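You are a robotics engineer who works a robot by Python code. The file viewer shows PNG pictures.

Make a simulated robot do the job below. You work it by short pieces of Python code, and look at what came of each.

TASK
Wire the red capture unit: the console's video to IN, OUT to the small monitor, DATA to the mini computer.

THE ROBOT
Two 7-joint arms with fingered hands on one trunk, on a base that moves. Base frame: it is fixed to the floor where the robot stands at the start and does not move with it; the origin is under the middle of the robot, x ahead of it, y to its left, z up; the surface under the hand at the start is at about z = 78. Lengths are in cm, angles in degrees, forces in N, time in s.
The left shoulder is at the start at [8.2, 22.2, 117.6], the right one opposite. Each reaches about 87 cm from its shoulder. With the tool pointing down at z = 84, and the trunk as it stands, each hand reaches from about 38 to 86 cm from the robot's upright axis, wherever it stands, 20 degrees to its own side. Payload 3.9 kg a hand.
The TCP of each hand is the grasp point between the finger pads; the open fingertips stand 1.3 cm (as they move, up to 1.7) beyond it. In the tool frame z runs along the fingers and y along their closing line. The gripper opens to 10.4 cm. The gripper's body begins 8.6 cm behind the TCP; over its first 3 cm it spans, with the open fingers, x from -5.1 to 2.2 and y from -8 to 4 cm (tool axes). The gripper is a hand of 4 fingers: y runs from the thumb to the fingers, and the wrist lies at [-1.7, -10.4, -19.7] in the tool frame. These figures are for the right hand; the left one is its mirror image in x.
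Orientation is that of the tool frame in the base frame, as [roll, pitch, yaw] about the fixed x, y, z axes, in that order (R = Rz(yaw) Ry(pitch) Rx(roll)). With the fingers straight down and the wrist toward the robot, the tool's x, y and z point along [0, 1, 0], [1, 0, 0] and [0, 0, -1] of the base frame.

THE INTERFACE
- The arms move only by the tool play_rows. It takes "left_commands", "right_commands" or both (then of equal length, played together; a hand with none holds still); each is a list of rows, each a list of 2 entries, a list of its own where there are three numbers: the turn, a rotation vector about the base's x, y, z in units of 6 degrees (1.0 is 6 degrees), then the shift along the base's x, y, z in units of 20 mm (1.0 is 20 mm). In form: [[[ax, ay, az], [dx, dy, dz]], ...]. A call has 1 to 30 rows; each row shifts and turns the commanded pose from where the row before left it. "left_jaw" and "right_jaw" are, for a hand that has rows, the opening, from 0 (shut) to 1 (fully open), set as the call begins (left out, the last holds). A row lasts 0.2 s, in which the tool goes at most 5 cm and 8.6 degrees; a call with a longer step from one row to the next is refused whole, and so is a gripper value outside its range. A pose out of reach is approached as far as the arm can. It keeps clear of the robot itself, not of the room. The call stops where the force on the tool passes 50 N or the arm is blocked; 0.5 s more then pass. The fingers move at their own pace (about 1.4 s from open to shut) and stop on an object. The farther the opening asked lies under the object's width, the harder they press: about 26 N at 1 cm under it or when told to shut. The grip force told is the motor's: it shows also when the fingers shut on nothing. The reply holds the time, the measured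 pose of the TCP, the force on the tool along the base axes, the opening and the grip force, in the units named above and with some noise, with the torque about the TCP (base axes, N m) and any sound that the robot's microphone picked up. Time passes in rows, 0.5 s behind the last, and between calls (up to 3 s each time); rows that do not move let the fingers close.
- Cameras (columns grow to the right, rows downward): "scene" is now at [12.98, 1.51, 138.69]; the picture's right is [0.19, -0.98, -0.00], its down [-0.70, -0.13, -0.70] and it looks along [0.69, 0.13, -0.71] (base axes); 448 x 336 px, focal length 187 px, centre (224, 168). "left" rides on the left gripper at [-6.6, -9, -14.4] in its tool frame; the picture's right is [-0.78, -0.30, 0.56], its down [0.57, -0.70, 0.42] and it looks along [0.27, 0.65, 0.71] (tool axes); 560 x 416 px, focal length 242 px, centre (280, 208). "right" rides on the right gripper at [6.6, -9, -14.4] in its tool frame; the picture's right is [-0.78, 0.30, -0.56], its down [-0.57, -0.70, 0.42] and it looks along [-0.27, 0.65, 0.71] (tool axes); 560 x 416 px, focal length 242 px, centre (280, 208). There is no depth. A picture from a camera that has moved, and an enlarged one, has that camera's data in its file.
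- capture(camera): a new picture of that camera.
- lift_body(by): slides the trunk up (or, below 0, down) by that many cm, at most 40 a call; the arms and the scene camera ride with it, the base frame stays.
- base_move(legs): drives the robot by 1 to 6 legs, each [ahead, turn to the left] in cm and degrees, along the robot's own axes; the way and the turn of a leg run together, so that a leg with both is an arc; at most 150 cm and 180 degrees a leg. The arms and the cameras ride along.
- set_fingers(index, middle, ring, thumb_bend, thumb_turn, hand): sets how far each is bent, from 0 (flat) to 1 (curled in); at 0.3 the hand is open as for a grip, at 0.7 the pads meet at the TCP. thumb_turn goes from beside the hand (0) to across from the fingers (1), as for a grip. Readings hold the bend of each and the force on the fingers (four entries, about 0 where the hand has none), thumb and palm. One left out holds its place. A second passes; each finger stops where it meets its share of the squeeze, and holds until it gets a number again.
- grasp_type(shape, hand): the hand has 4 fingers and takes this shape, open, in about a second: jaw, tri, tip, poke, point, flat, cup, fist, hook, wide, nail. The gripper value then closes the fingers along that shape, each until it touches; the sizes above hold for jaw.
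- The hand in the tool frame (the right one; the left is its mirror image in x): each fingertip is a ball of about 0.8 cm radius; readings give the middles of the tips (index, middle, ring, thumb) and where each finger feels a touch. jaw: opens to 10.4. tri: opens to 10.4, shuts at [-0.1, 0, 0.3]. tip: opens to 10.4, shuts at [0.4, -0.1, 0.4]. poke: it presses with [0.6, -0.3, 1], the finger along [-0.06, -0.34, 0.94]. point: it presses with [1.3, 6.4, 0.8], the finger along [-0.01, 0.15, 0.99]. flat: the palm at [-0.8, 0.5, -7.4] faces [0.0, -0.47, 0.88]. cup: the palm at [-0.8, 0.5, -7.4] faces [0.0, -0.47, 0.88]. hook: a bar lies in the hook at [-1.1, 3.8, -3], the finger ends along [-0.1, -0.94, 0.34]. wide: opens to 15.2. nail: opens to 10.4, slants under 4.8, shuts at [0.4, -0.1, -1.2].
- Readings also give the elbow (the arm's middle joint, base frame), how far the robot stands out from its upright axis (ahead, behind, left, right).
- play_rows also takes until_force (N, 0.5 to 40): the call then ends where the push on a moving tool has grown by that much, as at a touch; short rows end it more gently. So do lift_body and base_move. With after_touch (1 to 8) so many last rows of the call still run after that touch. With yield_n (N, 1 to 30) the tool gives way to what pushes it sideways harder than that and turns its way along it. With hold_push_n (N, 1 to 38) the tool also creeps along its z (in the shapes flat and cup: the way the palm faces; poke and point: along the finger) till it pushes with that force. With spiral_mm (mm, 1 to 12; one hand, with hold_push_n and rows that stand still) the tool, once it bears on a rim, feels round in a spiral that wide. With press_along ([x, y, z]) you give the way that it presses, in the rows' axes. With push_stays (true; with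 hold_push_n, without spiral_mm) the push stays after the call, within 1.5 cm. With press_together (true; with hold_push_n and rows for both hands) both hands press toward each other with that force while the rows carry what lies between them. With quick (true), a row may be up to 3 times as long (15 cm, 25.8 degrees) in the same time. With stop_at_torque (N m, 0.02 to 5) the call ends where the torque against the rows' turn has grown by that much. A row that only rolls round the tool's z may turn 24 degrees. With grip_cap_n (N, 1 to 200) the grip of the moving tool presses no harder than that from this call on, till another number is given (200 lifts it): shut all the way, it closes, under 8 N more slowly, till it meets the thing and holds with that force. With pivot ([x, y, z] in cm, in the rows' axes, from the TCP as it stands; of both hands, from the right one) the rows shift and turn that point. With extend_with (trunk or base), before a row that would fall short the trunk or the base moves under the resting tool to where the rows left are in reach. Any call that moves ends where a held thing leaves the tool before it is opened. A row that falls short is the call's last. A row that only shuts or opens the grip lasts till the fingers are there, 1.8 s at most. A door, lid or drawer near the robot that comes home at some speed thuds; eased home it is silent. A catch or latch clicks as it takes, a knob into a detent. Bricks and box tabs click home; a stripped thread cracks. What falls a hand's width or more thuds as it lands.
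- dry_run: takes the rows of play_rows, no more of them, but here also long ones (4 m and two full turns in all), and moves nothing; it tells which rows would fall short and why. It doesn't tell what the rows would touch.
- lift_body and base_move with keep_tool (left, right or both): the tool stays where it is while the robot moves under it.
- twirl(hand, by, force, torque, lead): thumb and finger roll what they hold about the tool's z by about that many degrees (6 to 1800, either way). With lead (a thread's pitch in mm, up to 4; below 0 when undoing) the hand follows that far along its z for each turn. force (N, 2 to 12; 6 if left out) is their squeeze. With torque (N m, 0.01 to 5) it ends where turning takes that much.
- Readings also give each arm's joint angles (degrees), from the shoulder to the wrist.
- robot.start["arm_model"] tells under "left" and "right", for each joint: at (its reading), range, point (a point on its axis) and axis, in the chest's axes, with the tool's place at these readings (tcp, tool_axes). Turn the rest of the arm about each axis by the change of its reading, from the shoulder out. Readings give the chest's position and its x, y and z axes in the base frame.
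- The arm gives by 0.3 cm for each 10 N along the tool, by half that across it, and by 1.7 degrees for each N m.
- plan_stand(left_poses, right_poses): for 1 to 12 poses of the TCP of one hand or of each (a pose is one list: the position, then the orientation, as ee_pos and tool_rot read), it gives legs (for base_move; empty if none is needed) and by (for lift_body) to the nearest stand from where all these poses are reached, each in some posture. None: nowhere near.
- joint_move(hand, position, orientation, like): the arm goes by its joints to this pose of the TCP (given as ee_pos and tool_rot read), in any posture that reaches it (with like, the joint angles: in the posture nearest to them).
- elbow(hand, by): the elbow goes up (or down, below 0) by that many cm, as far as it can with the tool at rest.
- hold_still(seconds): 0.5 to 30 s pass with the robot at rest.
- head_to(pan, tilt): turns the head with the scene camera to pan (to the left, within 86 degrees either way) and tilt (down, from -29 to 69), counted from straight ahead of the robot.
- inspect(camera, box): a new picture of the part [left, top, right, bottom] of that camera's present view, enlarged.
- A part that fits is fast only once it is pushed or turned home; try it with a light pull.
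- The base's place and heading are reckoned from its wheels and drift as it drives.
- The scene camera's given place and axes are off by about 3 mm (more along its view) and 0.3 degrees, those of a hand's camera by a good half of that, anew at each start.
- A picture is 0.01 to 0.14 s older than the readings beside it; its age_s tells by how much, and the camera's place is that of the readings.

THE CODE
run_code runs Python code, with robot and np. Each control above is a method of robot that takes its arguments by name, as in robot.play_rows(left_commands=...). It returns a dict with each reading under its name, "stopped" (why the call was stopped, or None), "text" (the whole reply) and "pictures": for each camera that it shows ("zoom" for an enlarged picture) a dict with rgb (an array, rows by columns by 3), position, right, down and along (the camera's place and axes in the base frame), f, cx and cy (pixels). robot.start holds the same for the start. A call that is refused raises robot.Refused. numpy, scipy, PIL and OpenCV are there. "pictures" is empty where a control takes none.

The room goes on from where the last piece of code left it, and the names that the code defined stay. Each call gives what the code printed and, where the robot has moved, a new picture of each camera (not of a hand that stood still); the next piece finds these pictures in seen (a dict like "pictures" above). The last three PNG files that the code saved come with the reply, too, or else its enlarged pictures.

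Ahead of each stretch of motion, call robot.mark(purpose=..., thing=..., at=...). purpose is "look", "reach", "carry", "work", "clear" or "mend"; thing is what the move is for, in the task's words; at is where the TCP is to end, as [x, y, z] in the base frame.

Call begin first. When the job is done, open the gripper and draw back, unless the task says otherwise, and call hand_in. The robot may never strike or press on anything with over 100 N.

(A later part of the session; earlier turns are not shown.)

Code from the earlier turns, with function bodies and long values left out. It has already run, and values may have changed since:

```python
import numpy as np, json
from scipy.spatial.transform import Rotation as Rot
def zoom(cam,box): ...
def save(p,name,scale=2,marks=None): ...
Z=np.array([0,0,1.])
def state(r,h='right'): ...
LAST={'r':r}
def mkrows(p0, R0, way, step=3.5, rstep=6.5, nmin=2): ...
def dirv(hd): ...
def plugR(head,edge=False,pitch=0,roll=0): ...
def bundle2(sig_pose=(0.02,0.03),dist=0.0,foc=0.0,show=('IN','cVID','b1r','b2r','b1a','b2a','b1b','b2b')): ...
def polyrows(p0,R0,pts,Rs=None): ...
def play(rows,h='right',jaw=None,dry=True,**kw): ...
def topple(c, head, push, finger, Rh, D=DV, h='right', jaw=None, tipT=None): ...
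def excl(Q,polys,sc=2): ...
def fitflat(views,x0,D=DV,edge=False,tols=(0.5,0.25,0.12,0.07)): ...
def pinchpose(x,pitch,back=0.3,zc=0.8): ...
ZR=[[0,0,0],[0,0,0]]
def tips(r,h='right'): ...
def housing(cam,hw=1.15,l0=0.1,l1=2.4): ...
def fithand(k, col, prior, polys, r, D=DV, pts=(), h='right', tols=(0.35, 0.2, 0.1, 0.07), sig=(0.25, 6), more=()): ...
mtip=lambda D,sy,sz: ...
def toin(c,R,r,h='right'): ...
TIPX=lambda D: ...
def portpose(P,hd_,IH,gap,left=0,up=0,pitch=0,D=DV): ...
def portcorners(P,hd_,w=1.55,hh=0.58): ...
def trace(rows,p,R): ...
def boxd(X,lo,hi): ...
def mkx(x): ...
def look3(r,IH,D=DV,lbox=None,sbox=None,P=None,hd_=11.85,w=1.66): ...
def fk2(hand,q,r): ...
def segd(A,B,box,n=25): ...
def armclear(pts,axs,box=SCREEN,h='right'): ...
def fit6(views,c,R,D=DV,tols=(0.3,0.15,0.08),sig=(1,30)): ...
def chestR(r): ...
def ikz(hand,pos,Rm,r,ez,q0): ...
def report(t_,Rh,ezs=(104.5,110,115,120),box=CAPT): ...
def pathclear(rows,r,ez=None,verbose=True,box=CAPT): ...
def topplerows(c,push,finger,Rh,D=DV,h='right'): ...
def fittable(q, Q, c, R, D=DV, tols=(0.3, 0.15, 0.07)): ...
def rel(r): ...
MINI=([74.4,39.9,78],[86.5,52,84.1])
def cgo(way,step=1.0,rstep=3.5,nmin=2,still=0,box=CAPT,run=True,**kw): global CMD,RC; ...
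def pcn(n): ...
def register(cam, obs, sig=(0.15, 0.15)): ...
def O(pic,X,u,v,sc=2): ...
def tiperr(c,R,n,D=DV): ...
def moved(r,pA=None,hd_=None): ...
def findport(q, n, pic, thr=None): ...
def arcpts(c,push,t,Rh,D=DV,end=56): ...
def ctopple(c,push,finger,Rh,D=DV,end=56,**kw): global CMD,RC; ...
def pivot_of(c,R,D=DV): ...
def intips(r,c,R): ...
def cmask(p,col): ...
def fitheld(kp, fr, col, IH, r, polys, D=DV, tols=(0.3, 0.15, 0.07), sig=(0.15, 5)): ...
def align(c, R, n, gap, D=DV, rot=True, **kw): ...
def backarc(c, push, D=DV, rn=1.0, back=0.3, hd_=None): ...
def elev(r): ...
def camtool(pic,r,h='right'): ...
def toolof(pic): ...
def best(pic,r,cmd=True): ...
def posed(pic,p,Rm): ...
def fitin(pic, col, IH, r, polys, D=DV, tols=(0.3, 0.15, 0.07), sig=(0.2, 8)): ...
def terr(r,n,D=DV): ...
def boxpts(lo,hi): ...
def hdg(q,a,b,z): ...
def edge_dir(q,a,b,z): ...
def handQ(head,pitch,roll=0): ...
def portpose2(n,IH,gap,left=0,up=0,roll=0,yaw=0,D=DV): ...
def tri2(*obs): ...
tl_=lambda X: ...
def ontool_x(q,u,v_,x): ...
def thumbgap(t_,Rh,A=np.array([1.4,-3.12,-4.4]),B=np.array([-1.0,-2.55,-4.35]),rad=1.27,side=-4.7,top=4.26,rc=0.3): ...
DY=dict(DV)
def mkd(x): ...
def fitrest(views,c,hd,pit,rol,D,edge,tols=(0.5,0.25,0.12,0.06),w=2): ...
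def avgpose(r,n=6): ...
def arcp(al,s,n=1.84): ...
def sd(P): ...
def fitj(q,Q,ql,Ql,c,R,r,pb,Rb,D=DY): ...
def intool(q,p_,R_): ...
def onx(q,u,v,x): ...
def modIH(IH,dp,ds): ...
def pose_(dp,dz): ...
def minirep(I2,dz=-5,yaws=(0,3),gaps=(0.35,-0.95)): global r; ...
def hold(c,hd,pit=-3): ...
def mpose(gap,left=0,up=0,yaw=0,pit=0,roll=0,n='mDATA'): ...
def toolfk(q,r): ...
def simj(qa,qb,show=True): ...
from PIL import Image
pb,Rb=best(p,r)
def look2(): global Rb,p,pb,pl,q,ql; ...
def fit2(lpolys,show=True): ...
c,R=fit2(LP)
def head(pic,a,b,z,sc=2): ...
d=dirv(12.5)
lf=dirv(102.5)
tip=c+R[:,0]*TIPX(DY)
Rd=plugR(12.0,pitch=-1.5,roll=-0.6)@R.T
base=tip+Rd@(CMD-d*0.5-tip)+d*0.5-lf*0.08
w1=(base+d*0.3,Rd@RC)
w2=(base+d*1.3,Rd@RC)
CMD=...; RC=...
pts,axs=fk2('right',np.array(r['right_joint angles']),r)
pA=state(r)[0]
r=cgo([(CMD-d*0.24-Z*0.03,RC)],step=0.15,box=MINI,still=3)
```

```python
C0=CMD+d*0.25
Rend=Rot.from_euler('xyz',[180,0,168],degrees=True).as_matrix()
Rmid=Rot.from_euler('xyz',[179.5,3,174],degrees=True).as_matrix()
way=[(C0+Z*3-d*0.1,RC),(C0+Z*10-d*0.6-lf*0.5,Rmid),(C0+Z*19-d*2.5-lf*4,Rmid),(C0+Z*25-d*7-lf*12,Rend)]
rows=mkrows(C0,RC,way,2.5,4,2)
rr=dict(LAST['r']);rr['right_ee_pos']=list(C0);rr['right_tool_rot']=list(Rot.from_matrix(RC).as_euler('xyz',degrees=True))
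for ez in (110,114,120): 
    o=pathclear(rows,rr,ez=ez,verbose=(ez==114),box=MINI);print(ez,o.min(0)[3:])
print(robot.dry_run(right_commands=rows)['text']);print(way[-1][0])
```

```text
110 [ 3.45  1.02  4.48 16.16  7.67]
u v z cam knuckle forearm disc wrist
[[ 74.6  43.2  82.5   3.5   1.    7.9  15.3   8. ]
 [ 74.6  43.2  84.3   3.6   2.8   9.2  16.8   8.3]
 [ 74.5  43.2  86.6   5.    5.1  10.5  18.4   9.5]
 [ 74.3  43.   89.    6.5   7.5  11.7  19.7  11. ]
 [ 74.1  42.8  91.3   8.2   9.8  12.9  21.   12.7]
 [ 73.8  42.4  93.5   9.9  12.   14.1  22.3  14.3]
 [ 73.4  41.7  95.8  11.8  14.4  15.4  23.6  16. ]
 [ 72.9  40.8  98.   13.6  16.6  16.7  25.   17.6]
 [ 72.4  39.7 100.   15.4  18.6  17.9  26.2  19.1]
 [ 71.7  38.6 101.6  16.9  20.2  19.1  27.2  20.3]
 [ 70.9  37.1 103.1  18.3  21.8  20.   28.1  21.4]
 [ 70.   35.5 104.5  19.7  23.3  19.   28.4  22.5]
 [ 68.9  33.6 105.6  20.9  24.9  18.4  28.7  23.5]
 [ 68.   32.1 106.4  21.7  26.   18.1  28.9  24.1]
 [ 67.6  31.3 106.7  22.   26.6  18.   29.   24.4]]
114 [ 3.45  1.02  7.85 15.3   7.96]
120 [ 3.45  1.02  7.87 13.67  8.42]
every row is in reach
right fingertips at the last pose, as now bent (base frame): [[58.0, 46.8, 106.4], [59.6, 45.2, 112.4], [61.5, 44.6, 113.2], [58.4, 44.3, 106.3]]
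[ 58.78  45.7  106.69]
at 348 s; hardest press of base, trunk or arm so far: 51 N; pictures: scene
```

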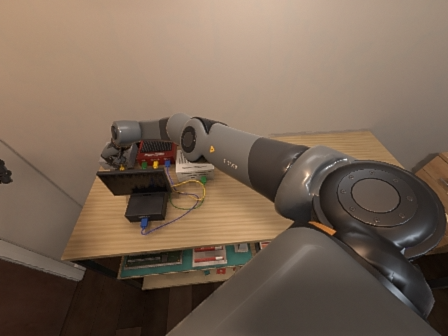

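```python
robot.mark(purpose='clear',thing='yellow plug in the mini computer DATA port',at=list(way[-1][0]))
r=play([[[0,0,0],list(d*0.25/2)],ZR,ZR],jaw=0.27);print(r['right_finger forces'],r['right_width'])
CMD=C0.copy()
if max(r['right_finger forces'])<1.5:
    r=play(rows[:4],until_force=5) if False else play(rows)
    print(r['right_joint angles'],r['right_elbow'],[l for l in r['text'].split('\n') if any(w in l for w in('lean','heard','thud','short'))])
    CMD,RC=way[-1]
    save(robot.capture(camera='left')['pictures']['left'],'l.png',scale=2)
```

```text
t 349.1 stopped None pos [63.04, 58.95, 81.61] rot [179.4, 6.3, 175.6] F [0.4, 0.1, 0.2] T [0.01, 0.03, 0.03] w 2.82 g 0.0
[0.1, 0.4, 0.1, 0.0, 0.1, 0.1] 2.82
t 352.6 stopped None pos [58.84, 45.6, 106.63] rot [179.7, -0.2, 168.2] F [0.0, 0.3, 0.7] T [0.04, 0.01, 0.01] w 2.7 g 0.2
[128.7, 54.4, -140.7, 88.7, -26.9, 25.0, 160.1] [50.67, 3.87, 139.45] []
at 353 s; hardest press of base, trunk or arm so far: 51 N; pictures: scene, right, l.png
```

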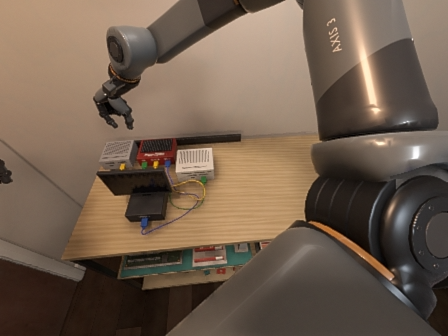

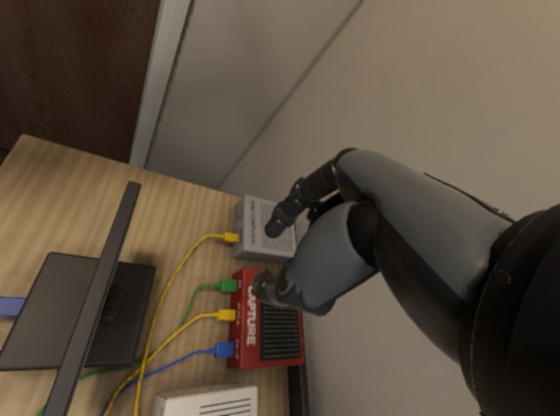

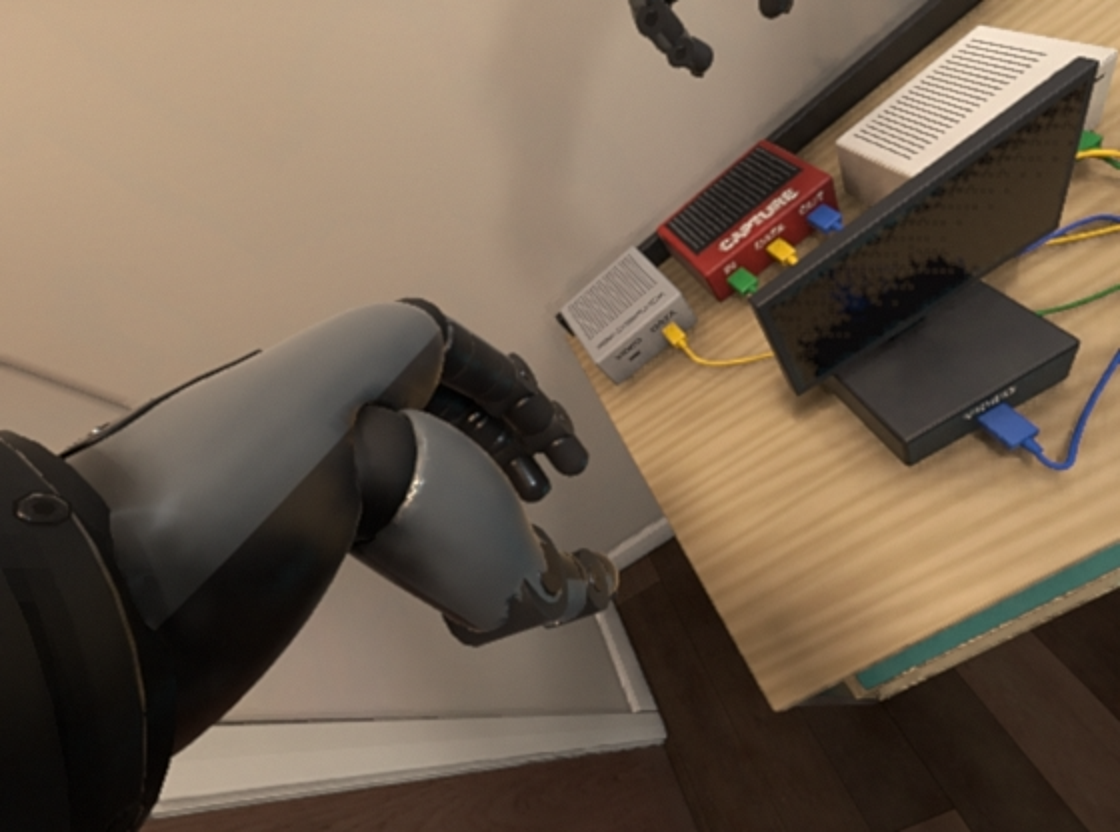

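```python
save(zoom('right',[180,215,320,375]),'v1.png',scale=2)
save(zoom('left',[280,70,440,195]),'v2.png',scale=2)
save(zoom('scene',[95,135,235,245]),'v3.png',scale=2.5)
```

```text
at 353 s; hardest press of base, trunk or arm so far: 51 N; pictures: v1.png, v2.png, v3.png
```

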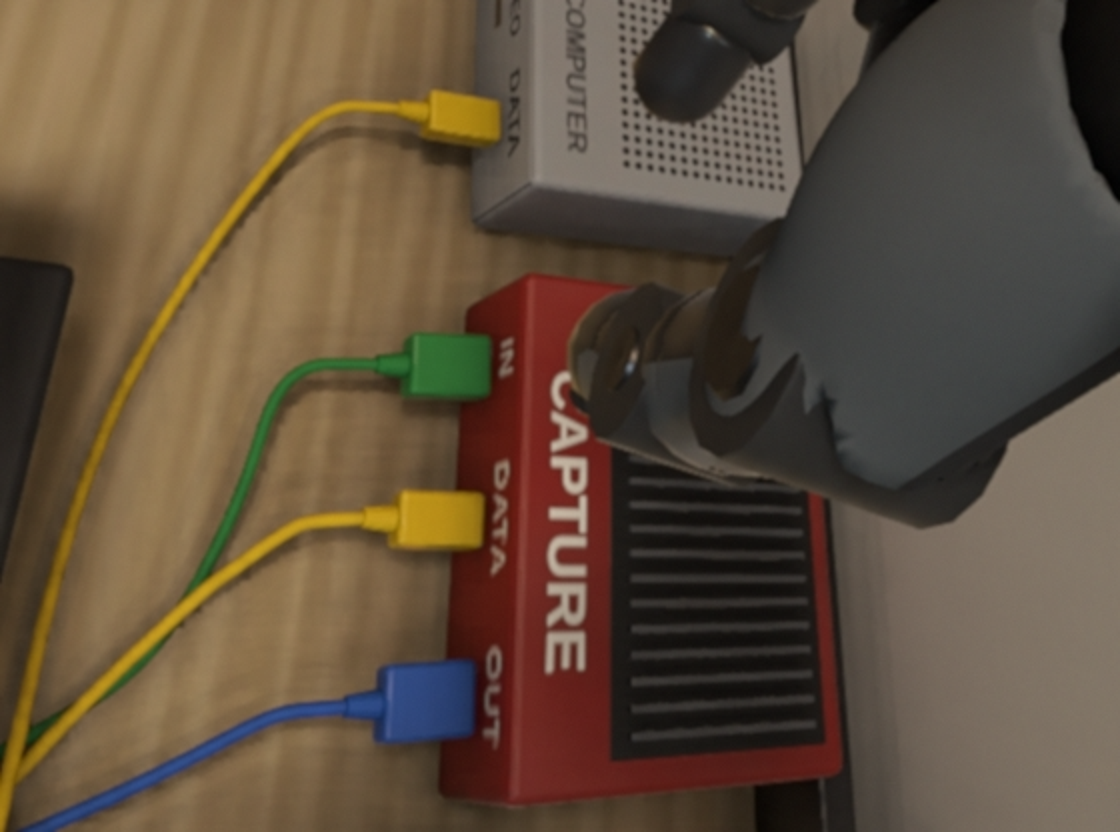

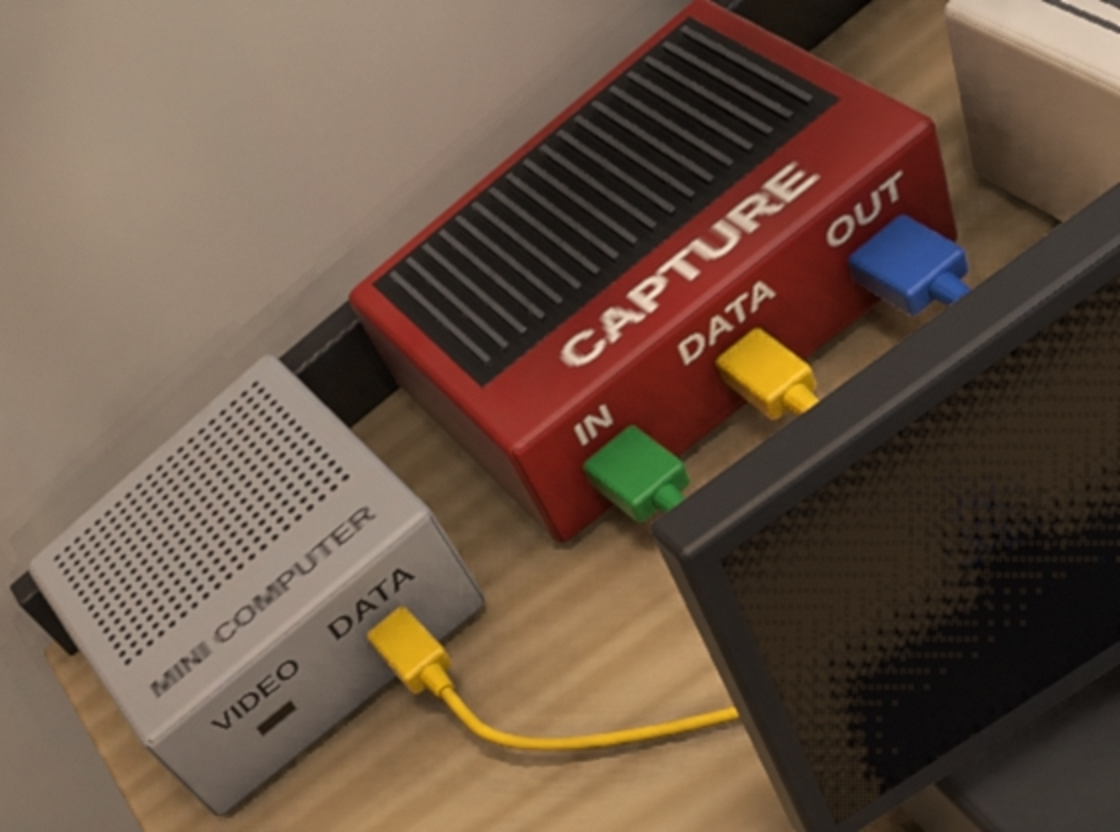

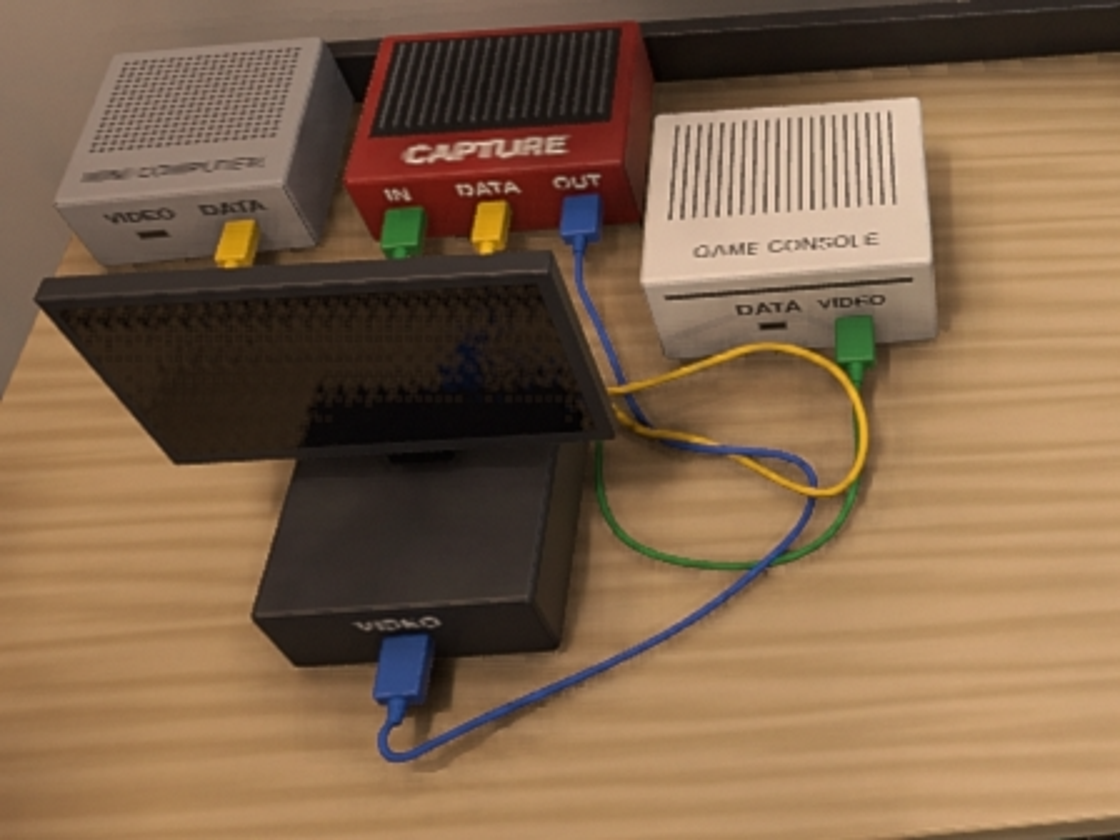

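```python
def tile(ps,name):
    ims=[Image.fromarray(np.asarray(p_['rgb']).astype(np.uint8)).resize((560,416),Image.BICUBIC) for p_ in ps]
    im=Image.new('RGB',(1120,416*((len(ims)+1)//2)))
    for i,m in enumerate(ims): im.paste(m,((i%2)*560,(i//2)*416))
    im.save(name)
tile([zoom('right',[216,222,256,252]),zoom('right',[212,300,252,330]),zoom('left',[318,152,358,182]),zoom('left',[368,110,408,140])],'t1.png')
tile([zoom('left',[478,188,530,228]),zoom('scene',[188,168,218,191]),zoom('right',[0,285,56,327]),zoom('scene',[130,210,160,233])],'t2.png')
```

```text
at 353 s; hardest press of base, trunk or arm so far: 51 N; pictures: t1.png, t2.png
```

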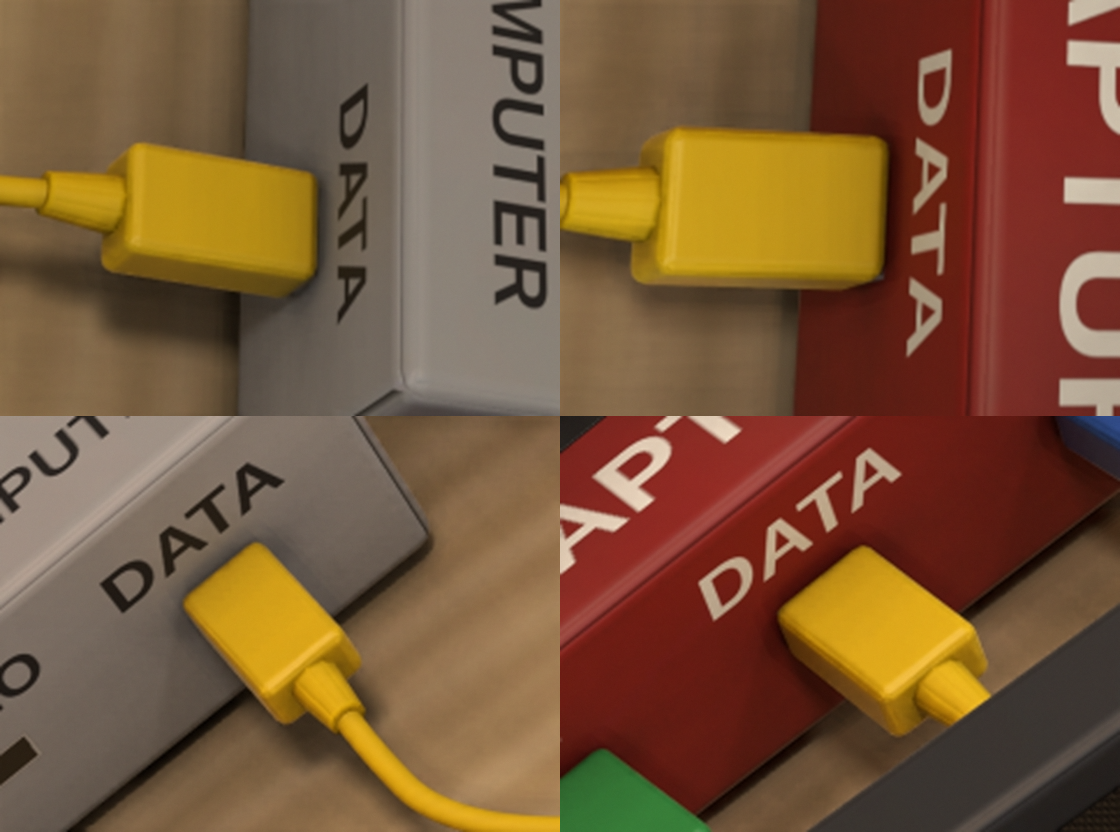

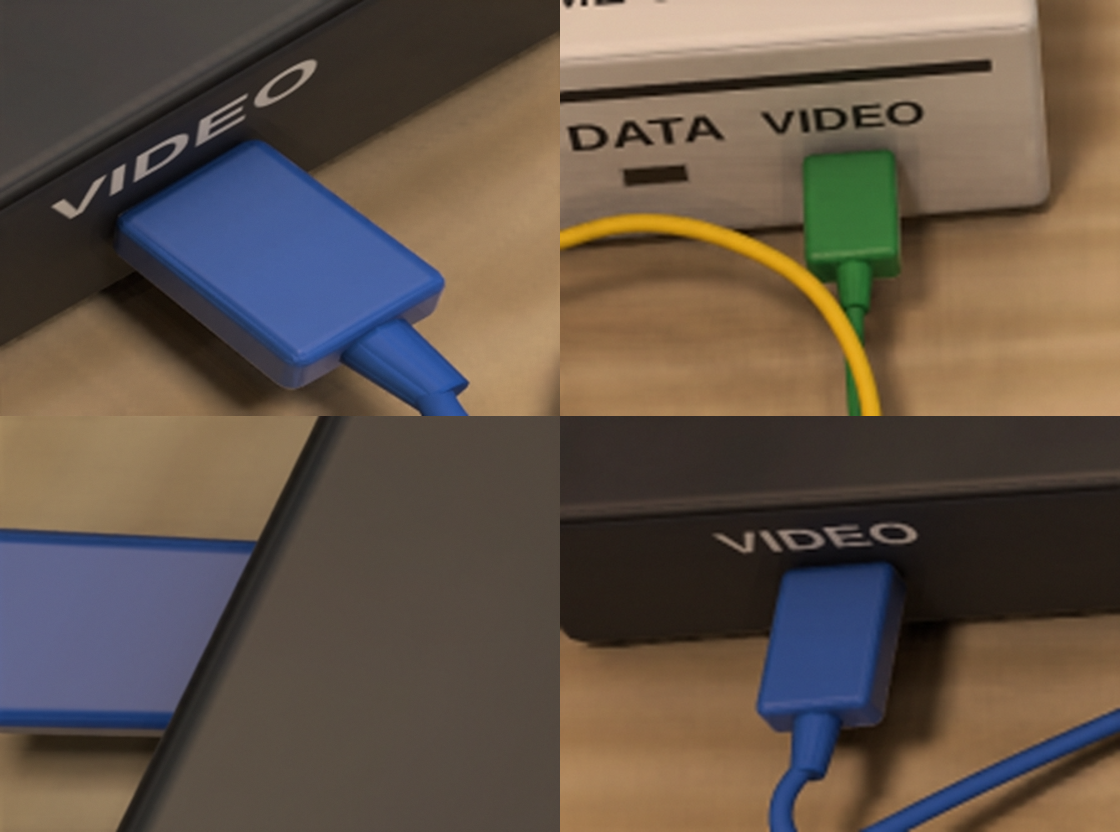

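Request:
hand_in()

```text
Handed in.
```

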